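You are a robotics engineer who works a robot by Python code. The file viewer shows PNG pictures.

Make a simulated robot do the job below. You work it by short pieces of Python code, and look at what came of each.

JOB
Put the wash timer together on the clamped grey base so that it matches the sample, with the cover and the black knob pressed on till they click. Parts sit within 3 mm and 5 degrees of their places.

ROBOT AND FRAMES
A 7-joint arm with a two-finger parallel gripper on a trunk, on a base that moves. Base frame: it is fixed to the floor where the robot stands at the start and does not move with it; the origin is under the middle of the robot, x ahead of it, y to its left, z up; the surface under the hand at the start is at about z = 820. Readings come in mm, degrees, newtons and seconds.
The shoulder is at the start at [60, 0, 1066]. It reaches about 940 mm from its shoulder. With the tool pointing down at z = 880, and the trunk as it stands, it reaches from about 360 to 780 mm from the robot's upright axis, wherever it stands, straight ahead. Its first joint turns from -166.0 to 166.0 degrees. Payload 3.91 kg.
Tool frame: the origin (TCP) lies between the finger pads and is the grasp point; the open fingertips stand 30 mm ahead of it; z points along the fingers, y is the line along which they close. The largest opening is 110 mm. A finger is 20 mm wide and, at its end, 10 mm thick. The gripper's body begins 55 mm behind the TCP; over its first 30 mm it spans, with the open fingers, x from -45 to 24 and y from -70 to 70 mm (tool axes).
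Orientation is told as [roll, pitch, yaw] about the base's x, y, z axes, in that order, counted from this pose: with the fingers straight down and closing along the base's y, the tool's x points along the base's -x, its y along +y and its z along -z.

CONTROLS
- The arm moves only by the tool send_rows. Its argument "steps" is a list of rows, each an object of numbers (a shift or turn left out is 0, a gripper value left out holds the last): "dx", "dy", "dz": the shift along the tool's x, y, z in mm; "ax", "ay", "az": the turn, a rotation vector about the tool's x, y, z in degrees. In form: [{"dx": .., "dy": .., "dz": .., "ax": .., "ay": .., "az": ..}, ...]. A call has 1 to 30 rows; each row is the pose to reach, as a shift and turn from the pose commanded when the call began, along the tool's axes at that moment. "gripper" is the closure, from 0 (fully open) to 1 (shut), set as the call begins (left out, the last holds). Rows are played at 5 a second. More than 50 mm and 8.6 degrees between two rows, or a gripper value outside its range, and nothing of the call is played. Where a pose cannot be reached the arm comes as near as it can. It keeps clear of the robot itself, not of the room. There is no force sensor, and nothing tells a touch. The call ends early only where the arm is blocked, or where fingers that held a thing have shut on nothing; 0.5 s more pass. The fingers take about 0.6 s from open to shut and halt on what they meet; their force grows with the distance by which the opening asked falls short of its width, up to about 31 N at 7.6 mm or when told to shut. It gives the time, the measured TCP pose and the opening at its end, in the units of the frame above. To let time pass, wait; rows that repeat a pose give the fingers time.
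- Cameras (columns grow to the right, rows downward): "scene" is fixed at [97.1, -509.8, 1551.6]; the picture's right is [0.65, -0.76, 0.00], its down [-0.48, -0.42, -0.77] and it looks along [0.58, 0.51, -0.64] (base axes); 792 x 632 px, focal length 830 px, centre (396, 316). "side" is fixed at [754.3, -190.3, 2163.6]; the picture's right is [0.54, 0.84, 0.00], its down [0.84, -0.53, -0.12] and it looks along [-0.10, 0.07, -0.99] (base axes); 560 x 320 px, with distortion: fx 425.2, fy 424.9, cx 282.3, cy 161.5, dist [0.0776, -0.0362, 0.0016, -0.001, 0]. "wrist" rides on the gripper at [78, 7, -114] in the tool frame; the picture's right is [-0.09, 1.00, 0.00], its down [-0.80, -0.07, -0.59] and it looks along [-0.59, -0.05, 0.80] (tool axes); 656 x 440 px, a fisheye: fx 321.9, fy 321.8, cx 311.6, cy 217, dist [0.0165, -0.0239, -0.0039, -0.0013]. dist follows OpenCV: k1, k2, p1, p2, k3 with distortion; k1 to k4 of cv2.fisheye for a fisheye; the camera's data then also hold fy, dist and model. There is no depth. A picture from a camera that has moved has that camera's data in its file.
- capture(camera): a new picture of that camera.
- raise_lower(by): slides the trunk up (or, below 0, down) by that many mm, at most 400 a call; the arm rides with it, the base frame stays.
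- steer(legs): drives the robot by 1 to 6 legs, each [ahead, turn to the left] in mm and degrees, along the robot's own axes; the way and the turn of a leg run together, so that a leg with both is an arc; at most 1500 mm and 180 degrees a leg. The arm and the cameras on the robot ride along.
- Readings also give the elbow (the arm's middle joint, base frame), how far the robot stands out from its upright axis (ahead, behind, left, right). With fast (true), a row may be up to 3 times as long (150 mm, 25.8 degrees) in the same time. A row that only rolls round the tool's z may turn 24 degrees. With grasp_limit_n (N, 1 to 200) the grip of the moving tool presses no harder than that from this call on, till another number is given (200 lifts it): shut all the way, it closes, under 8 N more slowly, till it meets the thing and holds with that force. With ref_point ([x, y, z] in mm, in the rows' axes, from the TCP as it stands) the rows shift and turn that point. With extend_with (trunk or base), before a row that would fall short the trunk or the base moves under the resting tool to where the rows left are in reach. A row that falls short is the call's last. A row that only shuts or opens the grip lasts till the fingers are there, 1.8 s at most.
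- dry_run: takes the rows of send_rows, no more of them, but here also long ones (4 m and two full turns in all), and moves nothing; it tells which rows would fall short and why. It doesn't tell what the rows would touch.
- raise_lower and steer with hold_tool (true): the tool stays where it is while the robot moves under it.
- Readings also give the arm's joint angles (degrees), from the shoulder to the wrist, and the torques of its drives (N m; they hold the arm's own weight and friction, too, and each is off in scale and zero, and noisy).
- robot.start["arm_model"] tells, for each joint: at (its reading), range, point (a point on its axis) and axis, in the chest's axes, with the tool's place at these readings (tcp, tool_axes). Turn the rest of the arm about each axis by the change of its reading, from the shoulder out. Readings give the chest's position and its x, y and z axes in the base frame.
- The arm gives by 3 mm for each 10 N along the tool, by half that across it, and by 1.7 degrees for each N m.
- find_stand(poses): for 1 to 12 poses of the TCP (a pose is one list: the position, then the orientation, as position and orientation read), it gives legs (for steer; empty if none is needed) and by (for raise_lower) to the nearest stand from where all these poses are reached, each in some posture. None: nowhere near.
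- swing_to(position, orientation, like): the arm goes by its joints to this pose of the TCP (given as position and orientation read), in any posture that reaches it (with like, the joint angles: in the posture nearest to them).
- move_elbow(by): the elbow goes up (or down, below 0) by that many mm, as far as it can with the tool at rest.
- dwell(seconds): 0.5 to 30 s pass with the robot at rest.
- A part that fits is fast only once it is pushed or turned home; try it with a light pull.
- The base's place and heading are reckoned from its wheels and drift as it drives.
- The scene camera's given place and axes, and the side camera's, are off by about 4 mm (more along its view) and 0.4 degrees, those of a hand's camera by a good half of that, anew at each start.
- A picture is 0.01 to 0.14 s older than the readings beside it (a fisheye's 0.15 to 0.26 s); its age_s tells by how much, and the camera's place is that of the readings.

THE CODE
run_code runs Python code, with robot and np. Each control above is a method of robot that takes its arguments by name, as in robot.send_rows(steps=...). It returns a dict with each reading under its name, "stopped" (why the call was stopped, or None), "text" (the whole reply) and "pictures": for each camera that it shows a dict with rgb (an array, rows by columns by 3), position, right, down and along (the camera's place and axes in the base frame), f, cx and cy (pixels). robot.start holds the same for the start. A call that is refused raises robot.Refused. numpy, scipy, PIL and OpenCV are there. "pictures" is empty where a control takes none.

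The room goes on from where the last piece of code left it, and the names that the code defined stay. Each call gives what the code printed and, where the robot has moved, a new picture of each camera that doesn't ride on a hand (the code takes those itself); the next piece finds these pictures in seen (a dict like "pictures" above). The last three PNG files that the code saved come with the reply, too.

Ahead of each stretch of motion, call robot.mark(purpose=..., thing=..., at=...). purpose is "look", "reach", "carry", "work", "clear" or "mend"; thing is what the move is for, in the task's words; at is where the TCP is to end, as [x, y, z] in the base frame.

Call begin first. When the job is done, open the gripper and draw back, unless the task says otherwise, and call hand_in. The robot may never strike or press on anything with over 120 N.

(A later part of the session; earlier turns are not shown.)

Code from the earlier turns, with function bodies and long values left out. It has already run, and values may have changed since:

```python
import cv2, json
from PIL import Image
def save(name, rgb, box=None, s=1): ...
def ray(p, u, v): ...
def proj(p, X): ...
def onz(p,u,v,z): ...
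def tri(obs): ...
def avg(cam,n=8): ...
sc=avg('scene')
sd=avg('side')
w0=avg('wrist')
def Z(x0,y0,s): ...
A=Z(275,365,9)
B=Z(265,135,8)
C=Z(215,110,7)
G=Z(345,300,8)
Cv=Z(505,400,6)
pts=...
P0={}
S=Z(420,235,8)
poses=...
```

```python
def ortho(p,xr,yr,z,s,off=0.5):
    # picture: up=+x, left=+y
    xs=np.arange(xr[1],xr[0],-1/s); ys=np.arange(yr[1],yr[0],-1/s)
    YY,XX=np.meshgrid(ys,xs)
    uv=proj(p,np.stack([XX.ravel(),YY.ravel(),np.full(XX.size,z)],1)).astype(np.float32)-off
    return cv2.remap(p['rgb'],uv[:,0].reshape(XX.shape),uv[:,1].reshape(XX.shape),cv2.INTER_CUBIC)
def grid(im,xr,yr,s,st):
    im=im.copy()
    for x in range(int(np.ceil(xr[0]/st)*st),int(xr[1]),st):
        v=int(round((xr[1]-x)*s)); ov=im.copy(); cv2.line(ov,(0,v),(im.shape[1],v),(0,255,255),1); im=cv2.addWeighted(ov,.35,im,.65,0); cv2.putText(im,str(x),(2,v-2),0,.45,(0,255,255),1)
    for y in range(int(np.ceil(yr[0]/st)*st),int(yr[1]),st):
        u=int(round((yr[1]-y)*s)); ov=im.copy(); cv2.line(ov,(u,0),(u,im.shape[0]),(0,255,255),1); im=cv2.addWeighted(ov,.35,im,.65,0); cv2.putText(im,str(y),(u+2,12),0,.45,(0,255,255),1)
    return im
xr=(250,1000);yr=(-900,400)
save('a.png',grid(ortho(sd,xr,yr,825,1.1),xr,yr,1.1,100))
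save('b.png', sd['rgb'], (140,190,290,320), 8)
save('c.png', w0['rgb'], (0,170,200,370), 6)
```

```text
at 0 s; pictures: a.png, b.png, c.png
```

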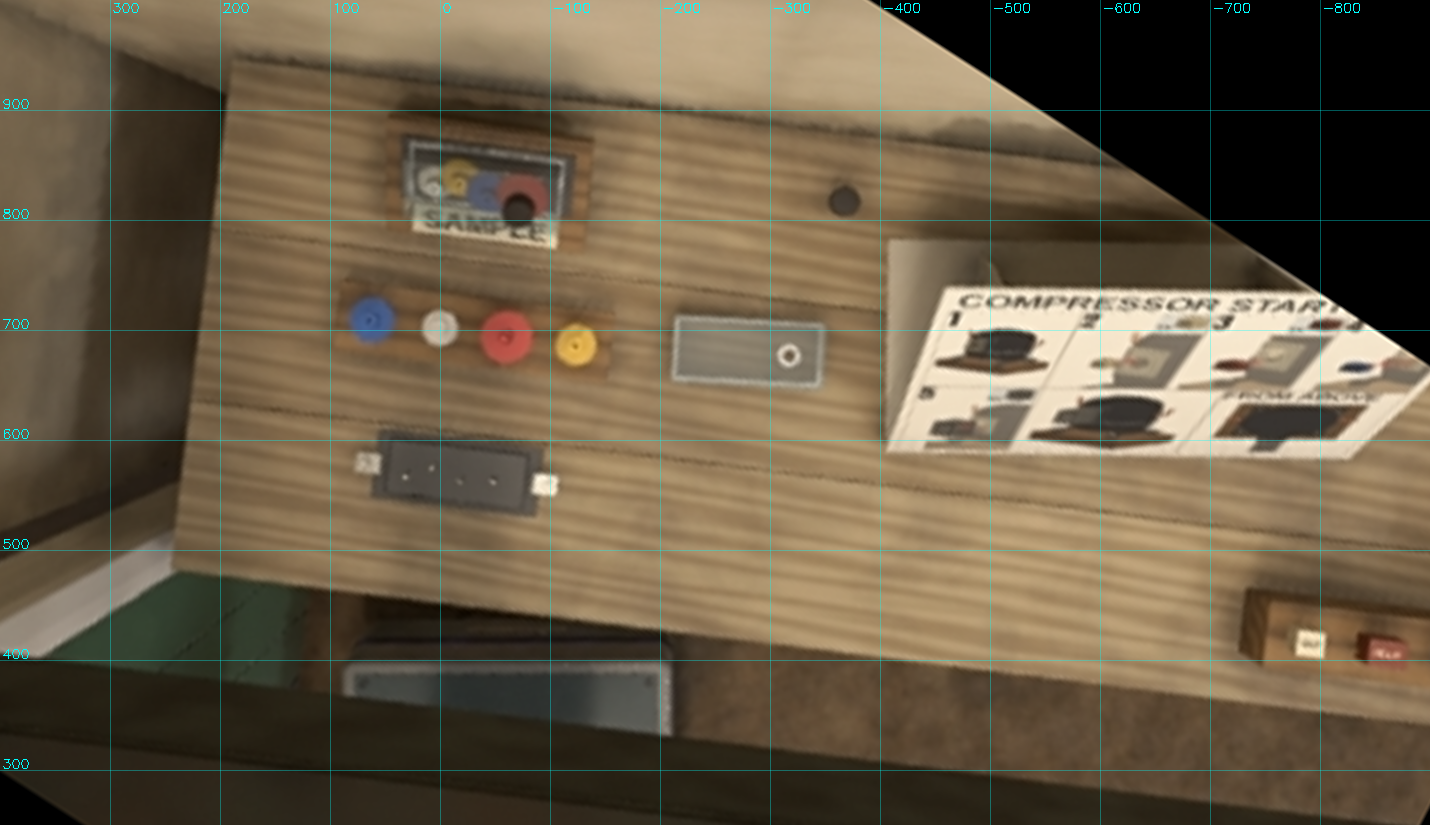

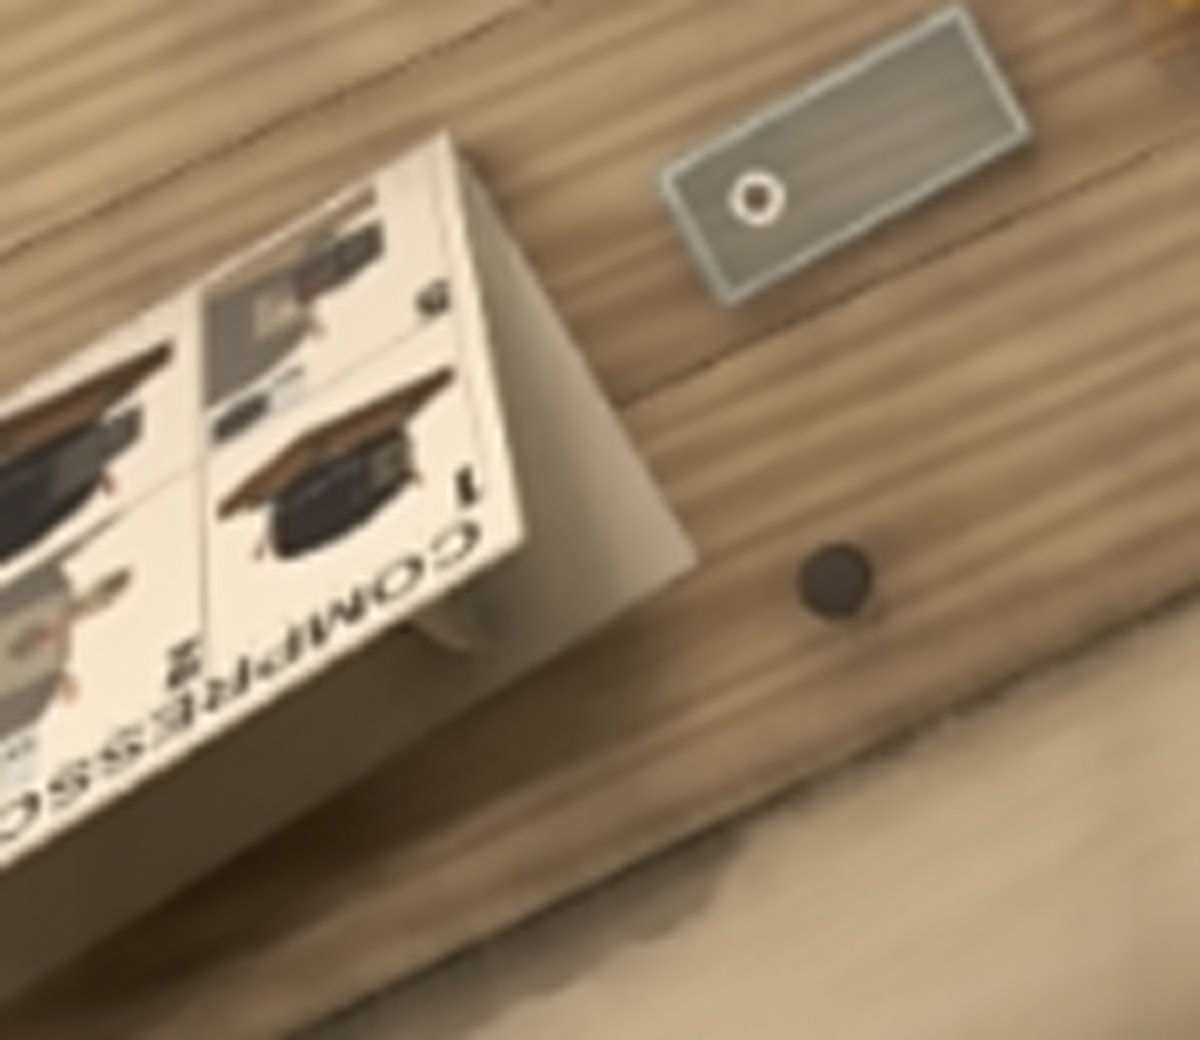

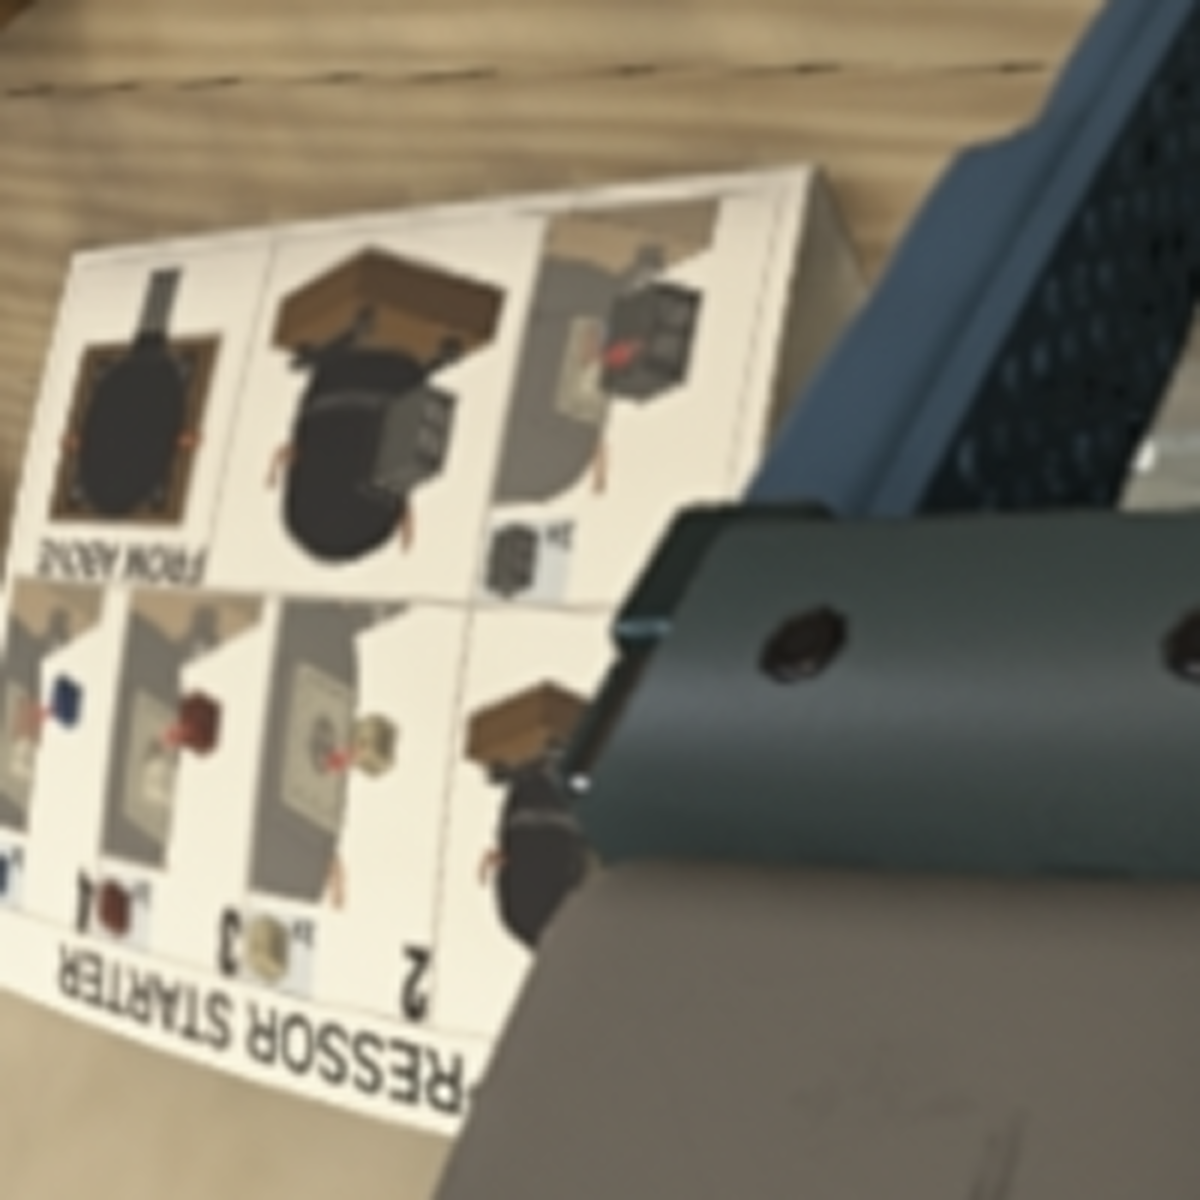

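```python
print('door frame foot',onz(w0,402,45,0),'door foot',onz(w0,408,5,0))
print('table leg foot',onz(w0,371,56,0), onz(w0,372,64,0))
print('door handle',tri([(sc,27,272),(w0,622,104)]))
print(robot.dry_run(steps=[{'dx':-409,'dy':-300,'dz':295}])['text'])
print(robot.dry_run(steps=[{'dx':-259,'dy':-300,'dz':295}])['text'])
print(robot.dry_run(steps=[{'dx':-259,'dy':-300,'dz':220}])['text'])
print(robot.dry_run(steps=[{'dx':-3,'dy':90,'dz':285,'az':96},{'dx':-3,'dy':15,'dz':285,'az':96},{'dx':-3,'dy':15,'dz':185,'az':96}])['text'])
save('a.png', sc['rgb'], (40,0,340,360), 3)
```

```text
door frame foot [471.31 277.05   0.  ] door foot [308.51 304.97   0.  ]
table leg foot [514.65 153.17   0.  ] [547.15 156.05   0.  ]
door handle (array([ 384.09,  275.49, 1017.73]), [array([-3.7, -4.7]), array([-4.3, -1.5])])
would fall short: row 1 (row 1: the arm is stretched; short by 126.0 mm and 0.0 degrees; no clear posture reaches the last pose from here; it does with the base 200.0 mm ahead and 0.0 to the left; with extend_with the robot looks for a place from which the rows are in reach)
every row is in reach
every row is in reach
every row is in reach
at 0 s; pictures: scene, side, a.png
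```

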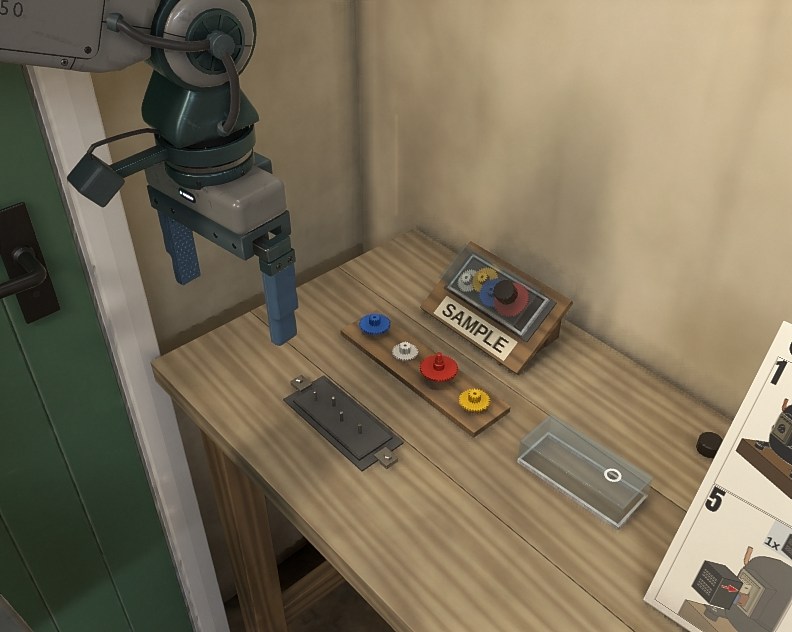

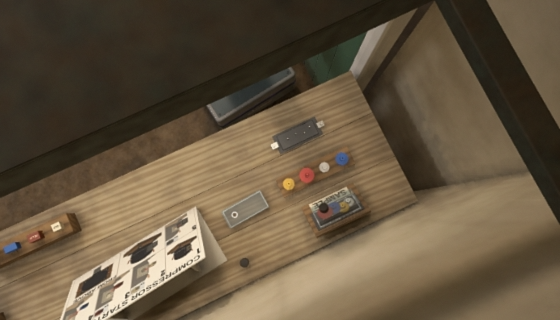

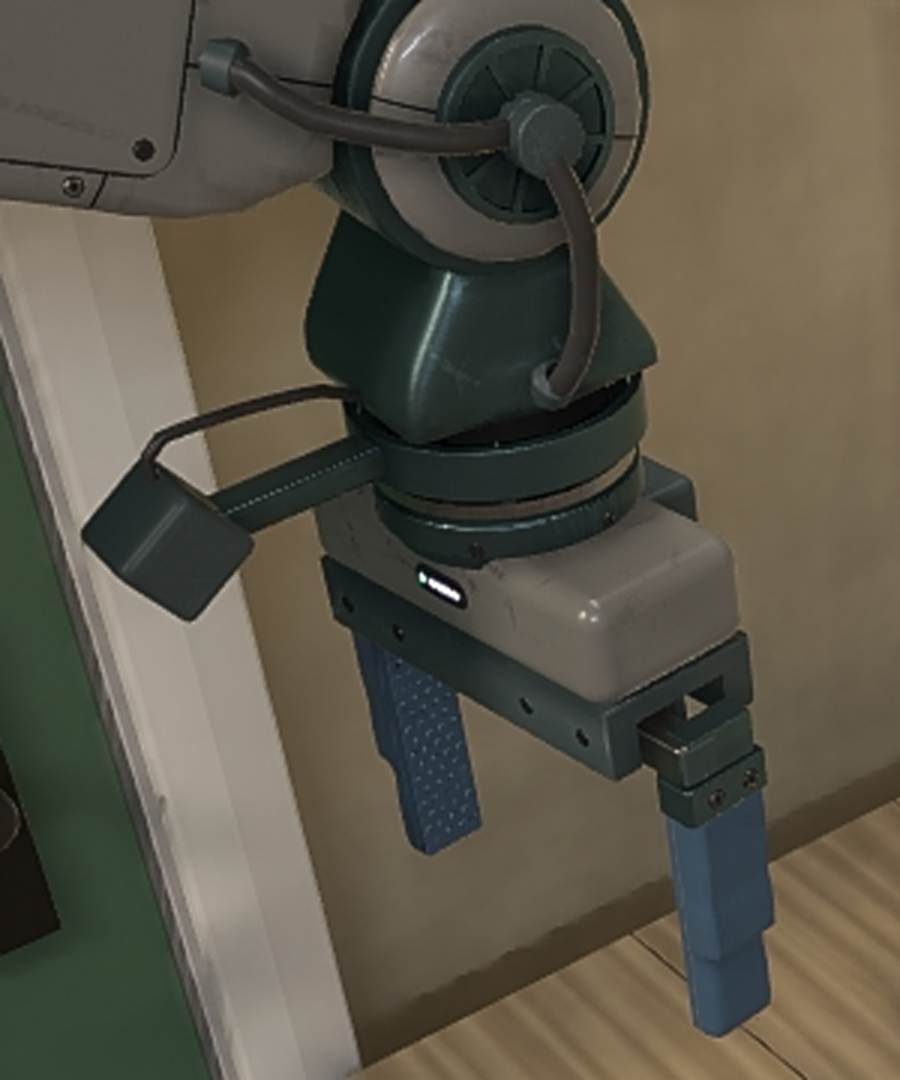

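```python
from scipy.spatial.transform import Rotation as Rot, Slerp
R0=np.diag([-1.,1,-1])
def Rof(o): return Rot.from_euler('xyz',o,degrees=True).as_matrix()@R0
def oof(R): return Rot.from_matrix(R@R0.T).as_euler('xyz',degrees=True)
sc0,sd0=sc,sd
robot.mark(purpose='reach',thing='white gear',at=[700,0,872])
r=robot.steer(legs=[[150,-6]])
print(r['text']); last=r
w1=avg('wrist',12); w1['r']=r
print({k:v for k,v in w1.items() if k not in('rgb','r')})
save('a.png',w1['rgb'],None,2)
```

```text
t: 1.6
position: [547.8, -113.3, 1152.2]
orientation: [0.0, 0.0, -6.0]
opening: 110.1
joint angles: [7.9, -3.8, -2.5, 114.8, -0.2, 69.0, -10.4]
joint torques: [0.01, -8.15, 0.25, -6.69, 0.04, 0.05, 0.0]
elbow: [219.2, -17.4, 1448.7]
trunk travel left (down, up): [-511.0, 99.0]
robot x, y, heading: [149.0, -8.1, -6.0]
stands out: [453.0, 252.0, 258.0, 258.0]
chest position: [149.1, -7.4, 1067.0]
chest axes: [[0.9946, -0.1038, -0.0003], [0.1038, 0.9946, -0.0001], [0.0003, 0.0, 1.0]]
{'position': array([ 470.3, -100.2, 1265.1]), 'right': array([0.19, 0.98, 0.  ]), 'down': array([ 0.79, -0.15,  0.59]), 'along': array([ 0.58, -0.11, -0.8 ]), 'f': 321.9, 'cx': 311.6, 'cy': 217.0, 'fy': 321.8, 'dist': array([ 0.02, -0.02, -0.  , -0.  ]), 'model': 'fisheye', 'age_s': 0.228, 'sd': np.float64(5.023318081048208)}
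at 2 s; pictures: scene, side, a.png
```

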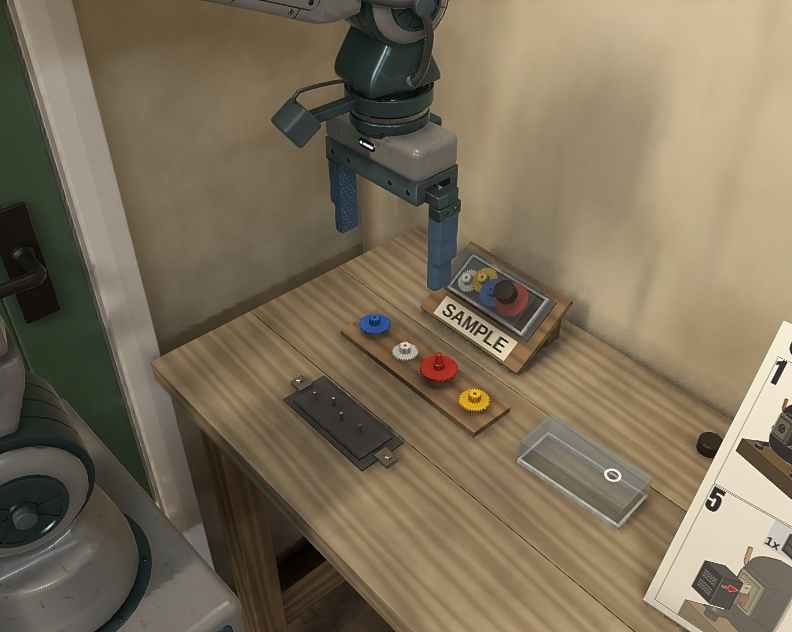

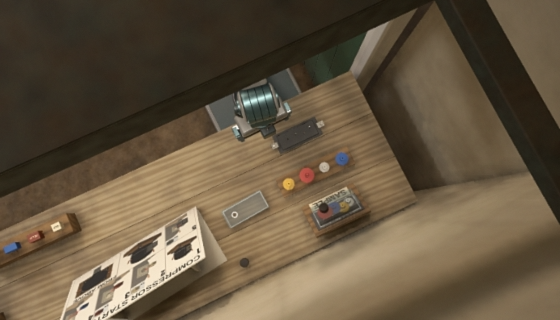

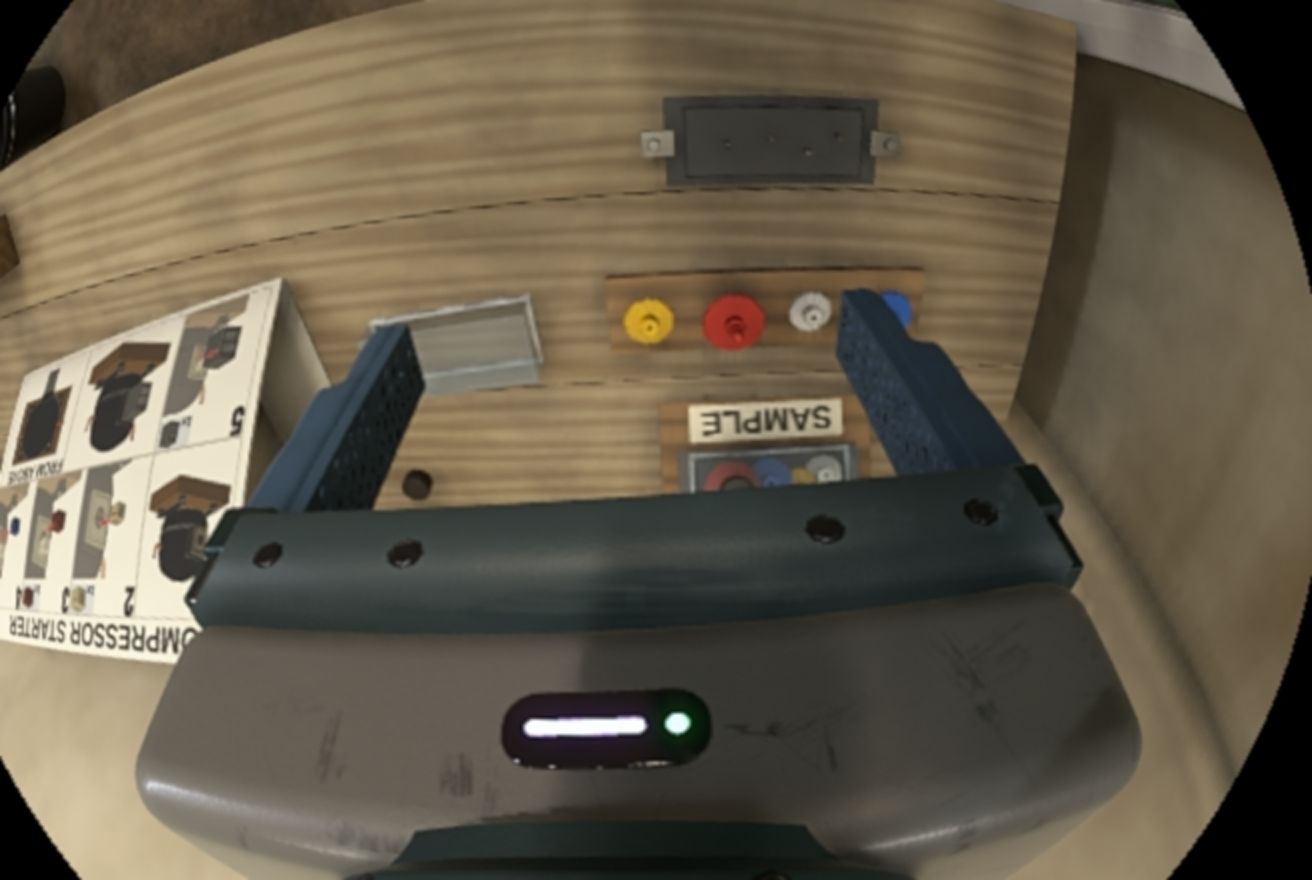

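```python
np.set_printoptions(precision=4,suppress=True)
for i in range(4):
    q=robot.capture(camera='wrist'); p=q['pictures']['wrist']; print([k for k in q], p['position'],p['right'],p['along'])
for w,rr in ((w0,robot.start),(w1,last)):
    R=Rof(rr['orientation']); print(rr['position'],rr['orientation'],R.T@(w['position']-rr['position']),R.T@w['right'],R.T@w['down'],R.T@w['along'])
am=robot.start['arm_model']
def fk(q):
    T=np.eye(4)
    for i in range(7):
        a=np.array(am['axis'][i]);a=a/np.linalg.norm(a);p=np.array(am['point'][i])
        R=Rot.from_rotvec(a*np.radians(q[i]-am['at'][i])).as_matrix()
        M=np.eye(4);M[:3,:3]=R;M[:3,3]=p-R@p;T=T@M
    return T[:3,:3]@np.array(am['tcp'])+T[:3,3], T[:3,:3]@np.array(am['tool_axes']).T
print(last['joint angles'],fk(last['joint angles'])[0])
np.set_printoptions(precision=2,suppress=True)
```

```text
['stopped', 'text', 'taken', 'pictures'] [ 470.3 -100.2 1265.1] [0.1909 0.9816 0.0003] [ 0.5832 -0.1132 -0.8044]
['stopped', 'text', 'taken', 'pictures'] [ 470.3 -100.2 1265.1] [0.1909 0.9816 0.0003] [ 0.5832 -0.1132 -0.8044]
['stopped', 'text', 'taken', 'pictures'] [ 470.3 -100.2 1265.1] [0.1909 0.9816 0.0003] [ 0.5832 -0.1132 -0.8044]
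['stopped', 'text', 'taken', 'pictures'] [ 470.3 -100.2 1265.1] [0.1909 0.9816 0.0003] [ 0.5832 -0.1132 -0.8044]
[407.0, -64.8, 1152.3] [0.0, 0.0, -0.1] [  79.2109    6.1618 -114.2   ] [-0.0869  0.9963  0.0003] [-0.8016 -0.0697 -0.5938] [-0.5916 -0.0518  0.8046]
[547.8, -113.3, 1152.2] [0.0, 0.0, -6.0] [  78.4448    4.9273 -112.9   ] [-0.0872  0.9962 -0.0003] [-0.8013 -0.0703 -0.594 ] [-0.5918 -0.0516  0.8044]
[7.9, -3.8, -2.5, 114.8, -0.2, 69.0, -10.4] [406.798  -64.6174  86.555 ]
at 2 s; pictures: none, as the robot has not moved
```

```python
cmd={'p':np.array([547.7,-114.6,1152.0]),'R':Rof([0,0,-5.97])}
LOG=[]
def mkrows(poses):
    rows=[]
    for p,R in poses:
        d=cmd['R'].T@(np.array(p)-cmd['p']); a=Rot.from_matrix(cmd['R'].T@R).as_rotvec(degrees=True)
        rows.append(dict(dx=float(d[0]),dy=float(d[1]),dz=float(d[2]),ax=float(a[0]),ay=float(a[1]),az=float(a[2])))
    return rows
def path(wps,p0=None,Rs=None):
    # wps: (pos, orientation or None, mm per row)
    p=cmd['p'] if p0 is None else p0; R=cmd['R'] if Rs is None else Rs; out=[]
    for w in wps:
        q=np.array(w[0],float); R2=R if w[1] is None else Rof(w[1]); st=w[2]; sa=w[3] if len(w)>3 else 8.0
        rv=Rot.from_matrix(R.T@R2).as_rotvec()
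        n=max(1,int(np.ceil(max(np.linalg.norm(q-p)/st,np.degrees(np.linalg.norm(rv))/sa)-1e-6)))
        for i in range(1,n+1): out.append((p+(q-p)*i/n,R@Rot.from_rotvec(rv*i/n).as_matrix()))
        p,R=q,R2
    return out
def play(poses,**kw):
    global last
    r=robot.send_rows(steps=mkrows(poses),**kw)
    cmd['p'],cmd['R']=np.array(poses[-1][0]),poses[-1][1]
    last=r; LOG.append((cmd['p'].copy(),cmd['R'].copy(),{k:v for k,v in r.items() if k!='pictures'}))
    print('t',r['t'],'cmd',cmd['p'],oof(cmd['R']),'read',r['position'],r['orientation'],'open',r['opening'],'stopped',r['stopped'],'\n  tq',r['joint torques'],'q',r['joint angles'])
    return r
def go(*wps,**kw): return play(path(wps),**kw)
def grip(mm): return float(np.clip(1-mm/110.,0,1))
W={}
def shot(name,n=16):
    w=avg('wrist',n); w['rp']=np.array(last['position']); w['ro']=np.array(last['orientation']); w['cp']=cmd['p'].copy(); w['cR']=cmd['R'].copy(); w['open']=last['opening']
    w['sc']=avg('scene',3)
    W[name]=w
    print(name,'cam-derived tcp',w['position']-Rof(w['ro'])@np.array([78,6.8,-114]))
    return w
w1['rp']=np.array(last['position']); w1['ro']=np.array(last['orientation']); w1['cp']=cmd['p'].copy(); w1['cR']=cmd['R'].copy(); W['w1']=w1; w1['sc']=avg('scene',3)
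YAW=-96.6; O=[0,0,YAW]
robot.mark(purpose='reach',thing='white gear',at=[701,0,868])
r=go(([690,-6,985],[0,0,-90],28),([701,0,925],O,22),gripper=grip(42))
print(r['text'])
w=shot('w2')
save('a.png',w['rgb'],(0,0,656,270),2.2)
```

```text
t 4.9 cmd [701.   0. 925.] [  0.    0.  -96.6] read [699.2, 0.8, 925.2] [-0.3, -0.1, -96.5] open 42.4 stopped None 
  tq [0.29, -18.31, -0.07, -4.9, 0.09, -0.15, -0.04] q [-11.6, 32.2, -5.0, 106.6, 3.9, 41.7, 95.0]
t: 4.9
position: [699.2, 0.8, 925.2]
orientation: [-0.3, -0.1, -96.5]
opening: 42.4
joint angles: [-11.6, 32.2, -5.0, 106.6, 3.9, 41.7, 95.0]
joint torques: [0.29, -18.31, -0.07, -4.9, 0.09, -0.15, -0.04]
elbow: [441.8, 6.2, 1368.6]
joints allow a turn about the tool's z of: [120.0, -320.0]
trunk travel left (down, up): [-511.0, 99.0]
robot x, y, heading: [149.1, -8.1, -6.0]
stands out: [605.0, 252.0, 258.0, 258.0]
chest position: [148.7, -7.3, 1067.0]
chest axes: [[0.9946, -0.1041, 0.0001], [0.1041, 0.9946, -0.0001], [-0.0001, 0.0001, 1.0]]
w2 cam-derived tcp [699.8    0.14 924.37]
at 5 s; pictures: scene, side, a.png
```

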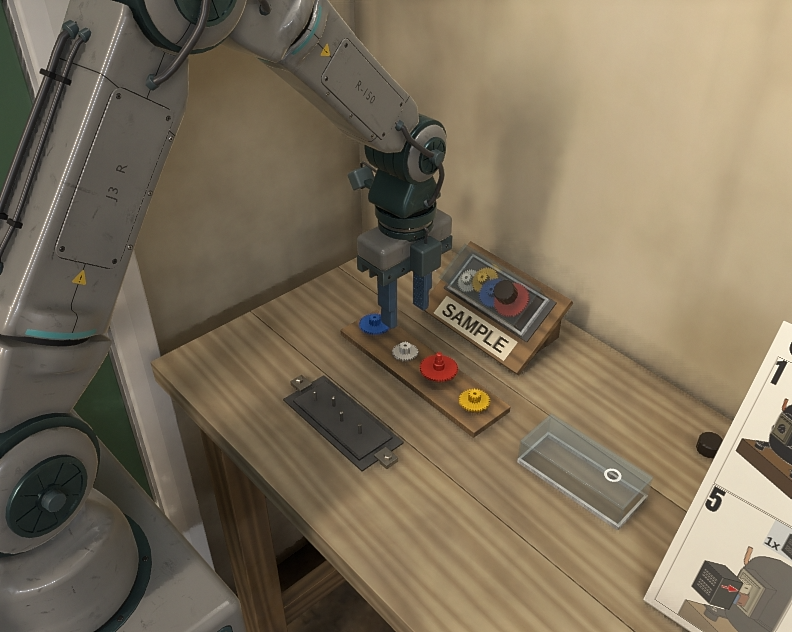

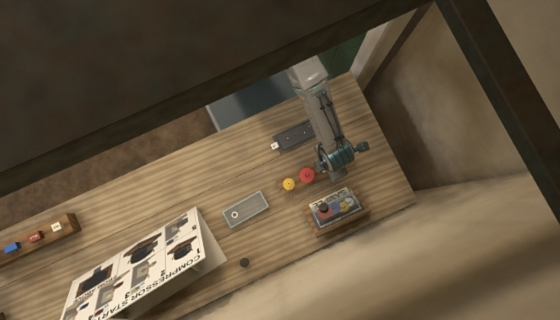

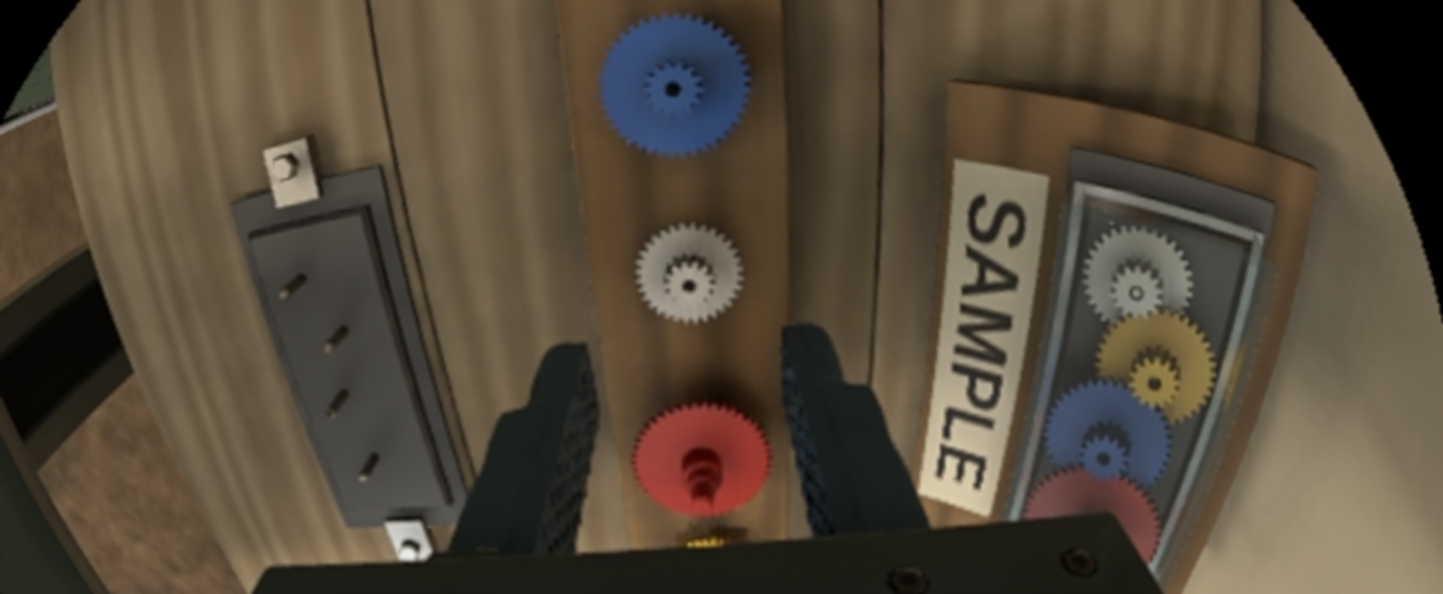

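```python
def enh(im,g=0.7): return (255*(im/255.)**g).astype(np.uint8)
w=W['w2']
save('a.png',enh(w['rgb']),(235,0,395,255),5)
save('b.png',enh(w['rgb']),(95,55,225,260),6)
save('c.png',enh(w['rgb']),(440,55,600,260),6)
```

```text
at 5 s; pictures: a.png, b.png, c.png
```

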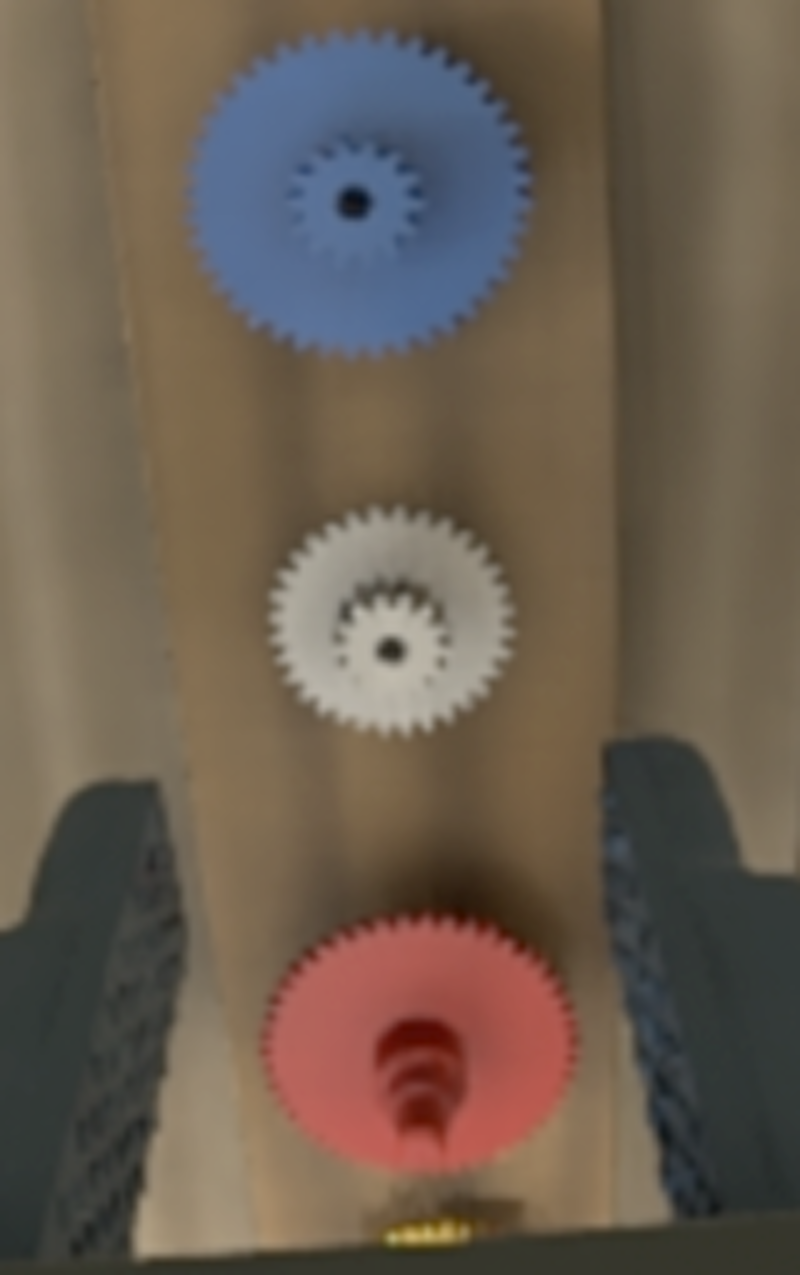

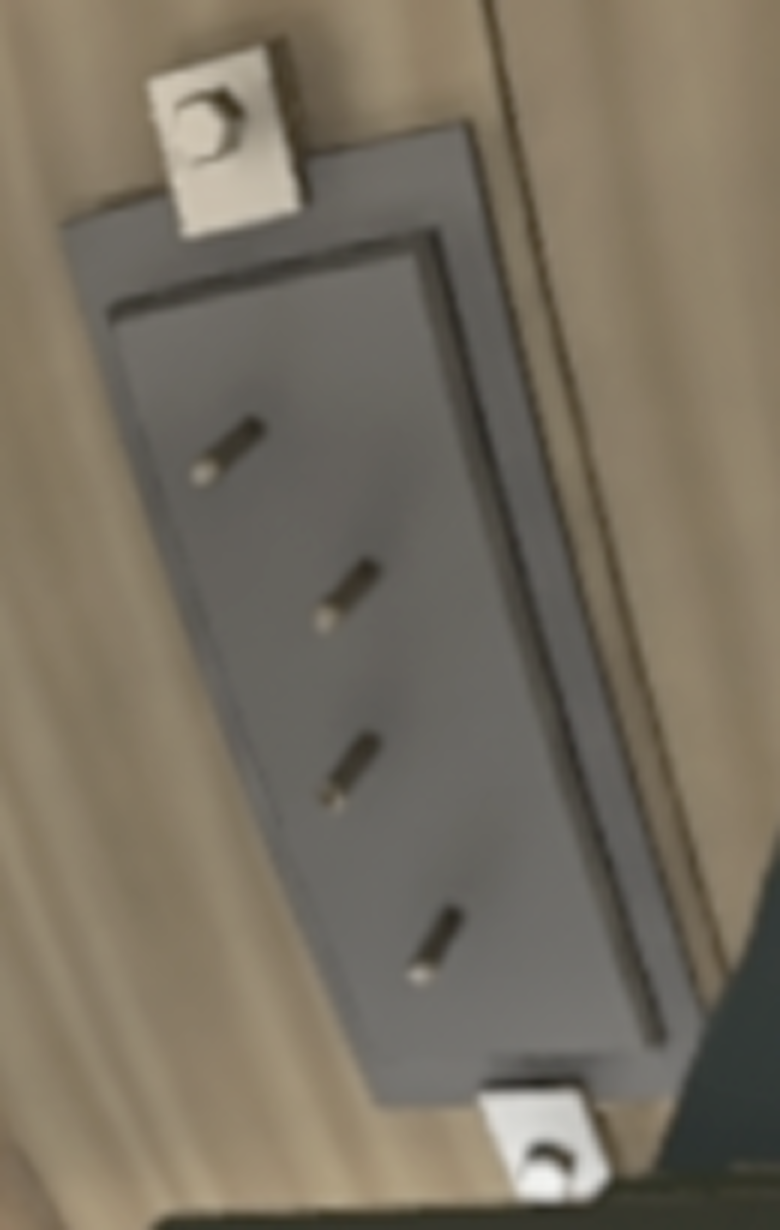

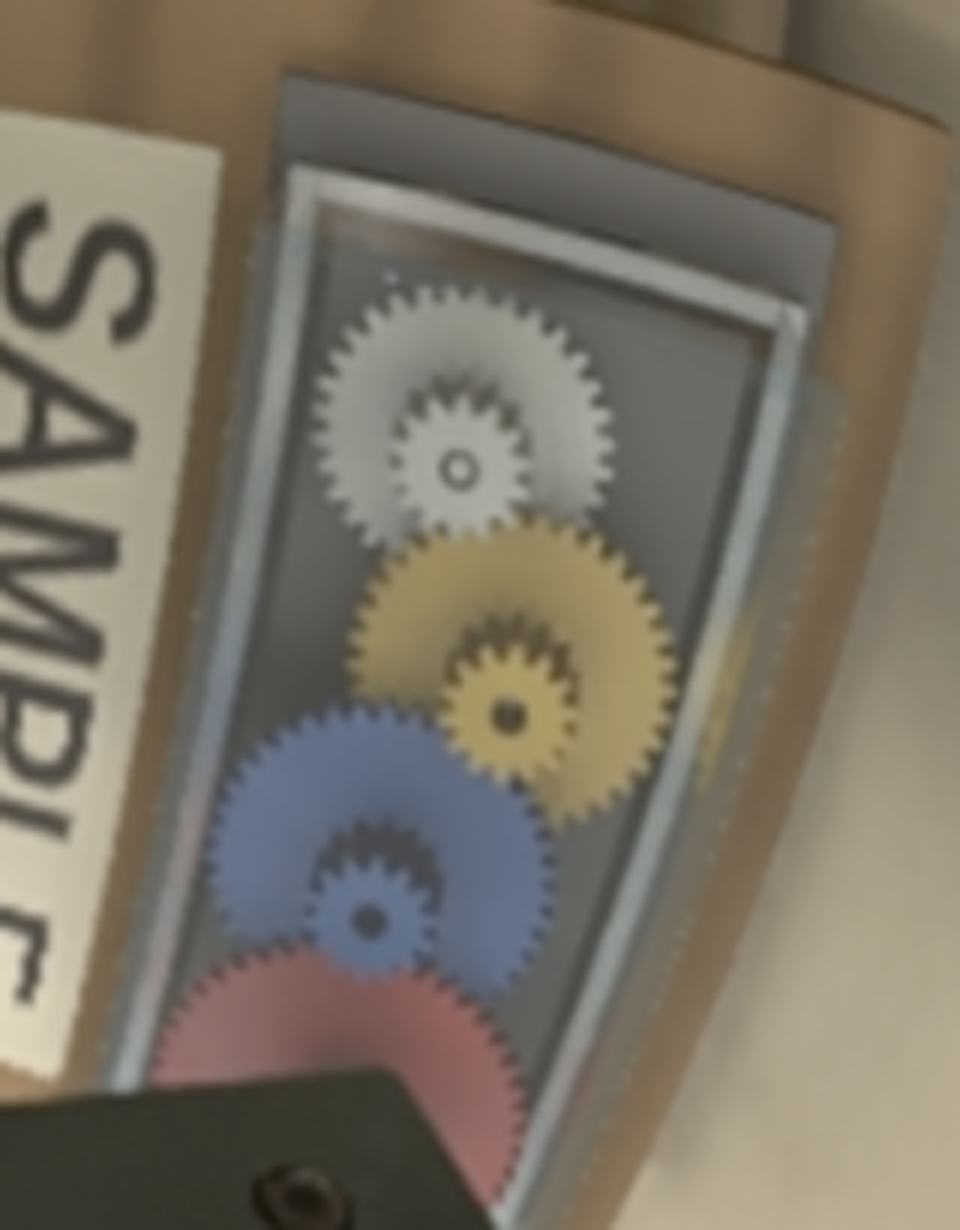

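```python
def orthon(M):
    u,s,vt=np.linalg.svd(M); return u@vt
HE_R=orthon(np.array([[-0.087,0.9962,0.0],[-0.8014,-0.070,-0.5939],[-0.5917,-0.0517,0.8045]]).T) # columns right, down, along in tool
HE_t=np.array([78.2,6.8,-113.9])
def mkcam(base,pos,Rm):
    p={k:base[k] for k in base if k in('f','fy','cx','cy','dist','model','rgb')}
    p['position']=np.array(pos,float); p['right'],p['down'],p['along']=Rm[:,0],Rm[:,1],Rm[:,2]; return p
def overlay(p,box,s,lines,g=0.7,col=(0,255,0)):
    im=enh(p['rgb'],g)[box[1]:box[3],box[0]:box[2]]
    im=cv2.resize(np.ascontiguousarray(im),None,fx=s,fy=s,interpolation=cv2.INTER_CUBIC)
    for L in lines:
        L=np.array(L,float); L=np.concatenate([np.linspace(L[i],L[i+1],6) for i in range(len(L)-1)])
        uv=(proj(p,L)-box[:2])*s-0.5
        cv2.polylines(im,[np.round(uv*16).astype(np.int32)],False,col,1,cv2.LINE_AA,4)
    return im
def flines(op):
    L=[]
    for sg in(-1,1):
        y=sg*op/2; y2=sg*(op/2+10)
        L+=[[(10,y,-40),(10,y,30),(-10,y,30),(-10,y,-40)],[(10,y,30),(10,y2,30),(10,y2,5)]]
    return L
Image.fromarray(overlay(mkcam(w1,HE_t,HE_R),(100,130,540,300),3.3,flines(110),0.5)).save('a.png')
Image.fromarray(overlay(mkcam(W['w2'],HE_t,HE_R),(200,130,430,260),6,flines(42),0.5)).save('b.png')
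save('c.png',enh(w1['rgb']),(295,35,475,230),6)
```

```text
at 5 s; pictures: a.png, b.png, c.png
```

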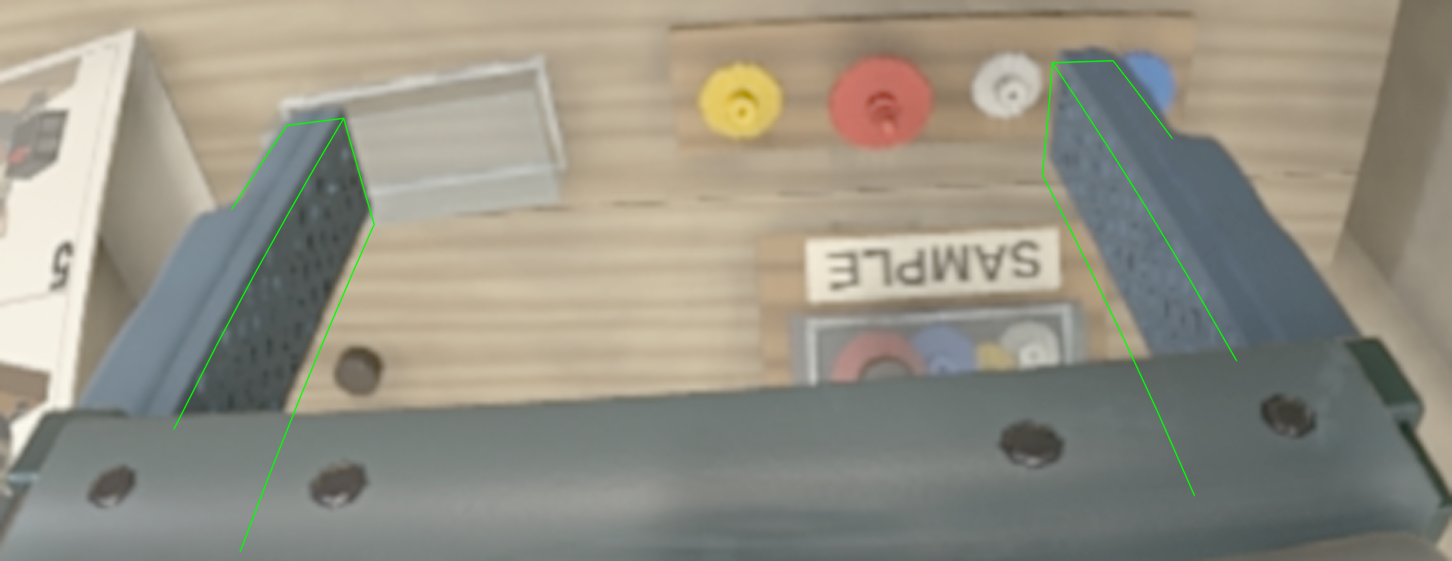

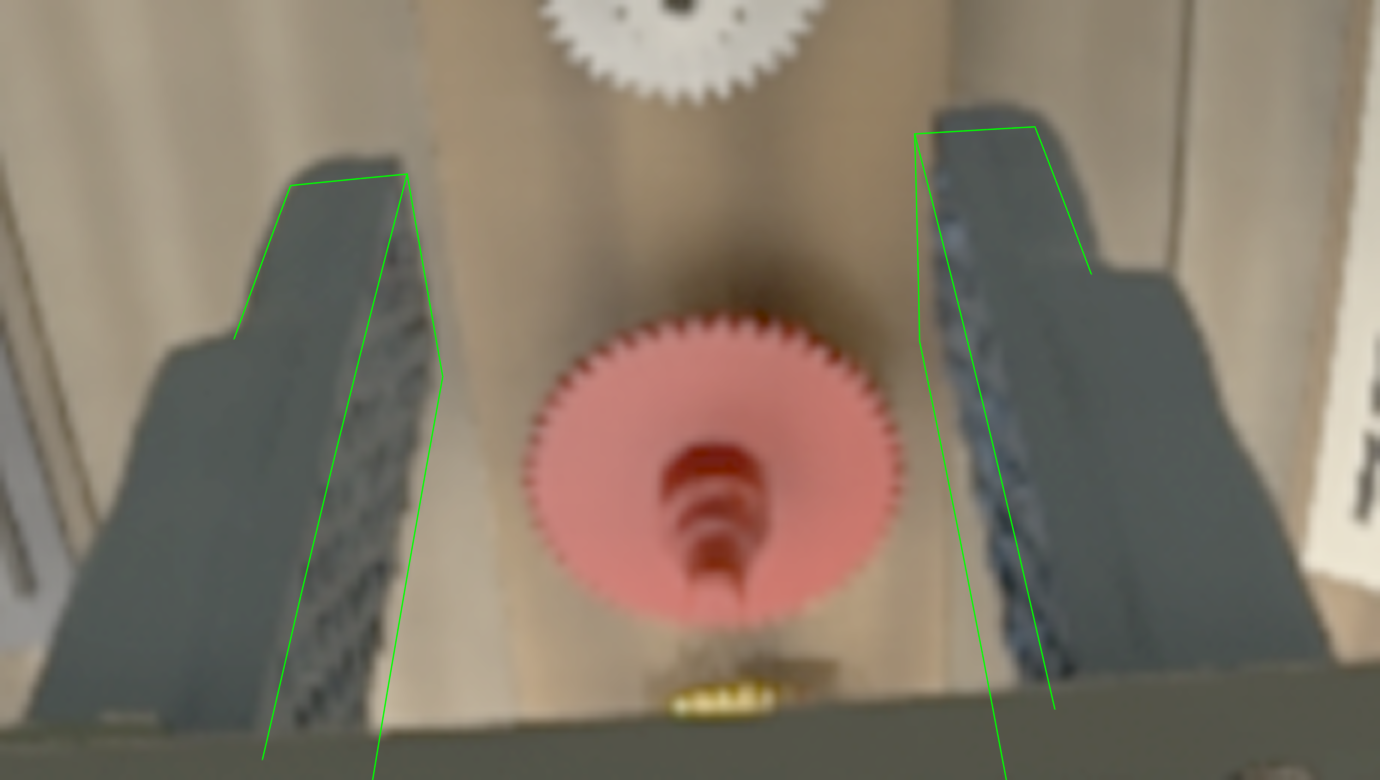

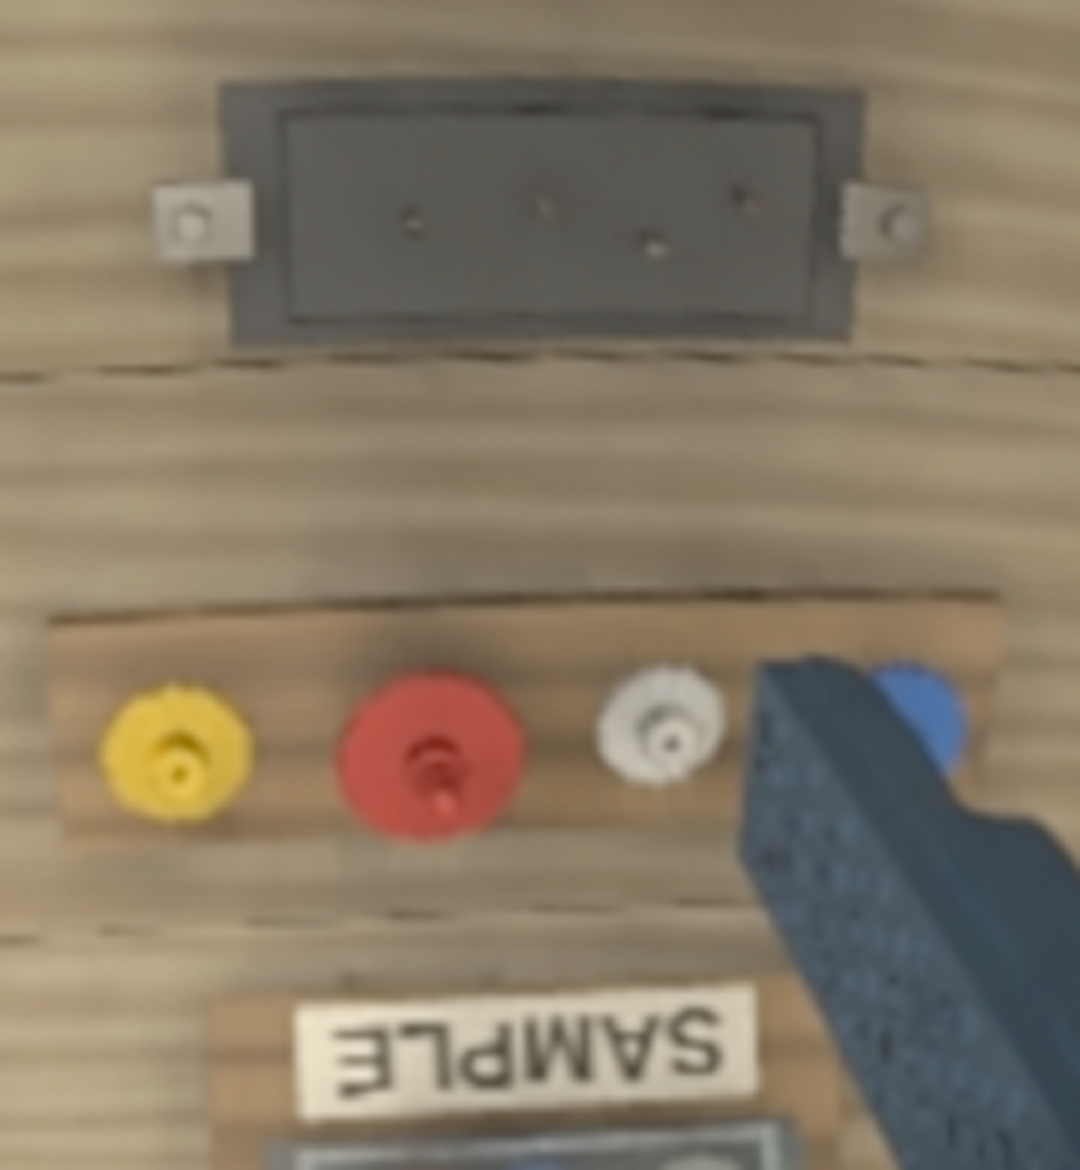

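```python
def tl(L,p,R): return [np.array(l,float)@R.T+p for l in L]
Image.fromarray(overlay(sc0,(155,230,315,355),8,tl(flines(110),np.array([406.5,-64.8,1152]),Rof([0,0,0])),0.7)).save('a.png')
Image.fromarray(overlay(w1['sc'],(320,185,470,300),8,tl(flines(110),w1['cp'],w1['cR']),0.7)).save('b.png')
Image.fromarray(overlay(W['w2']['sc'],(350,265,465,390),9,tl(flines(42),np.array([699.7,0.4,924.8]),Rof([-0.3,-0.1,-96.5])),0.7)).save('c.png')
```

```text
at 5 s; pictures: a.png, b.png, c.png
```

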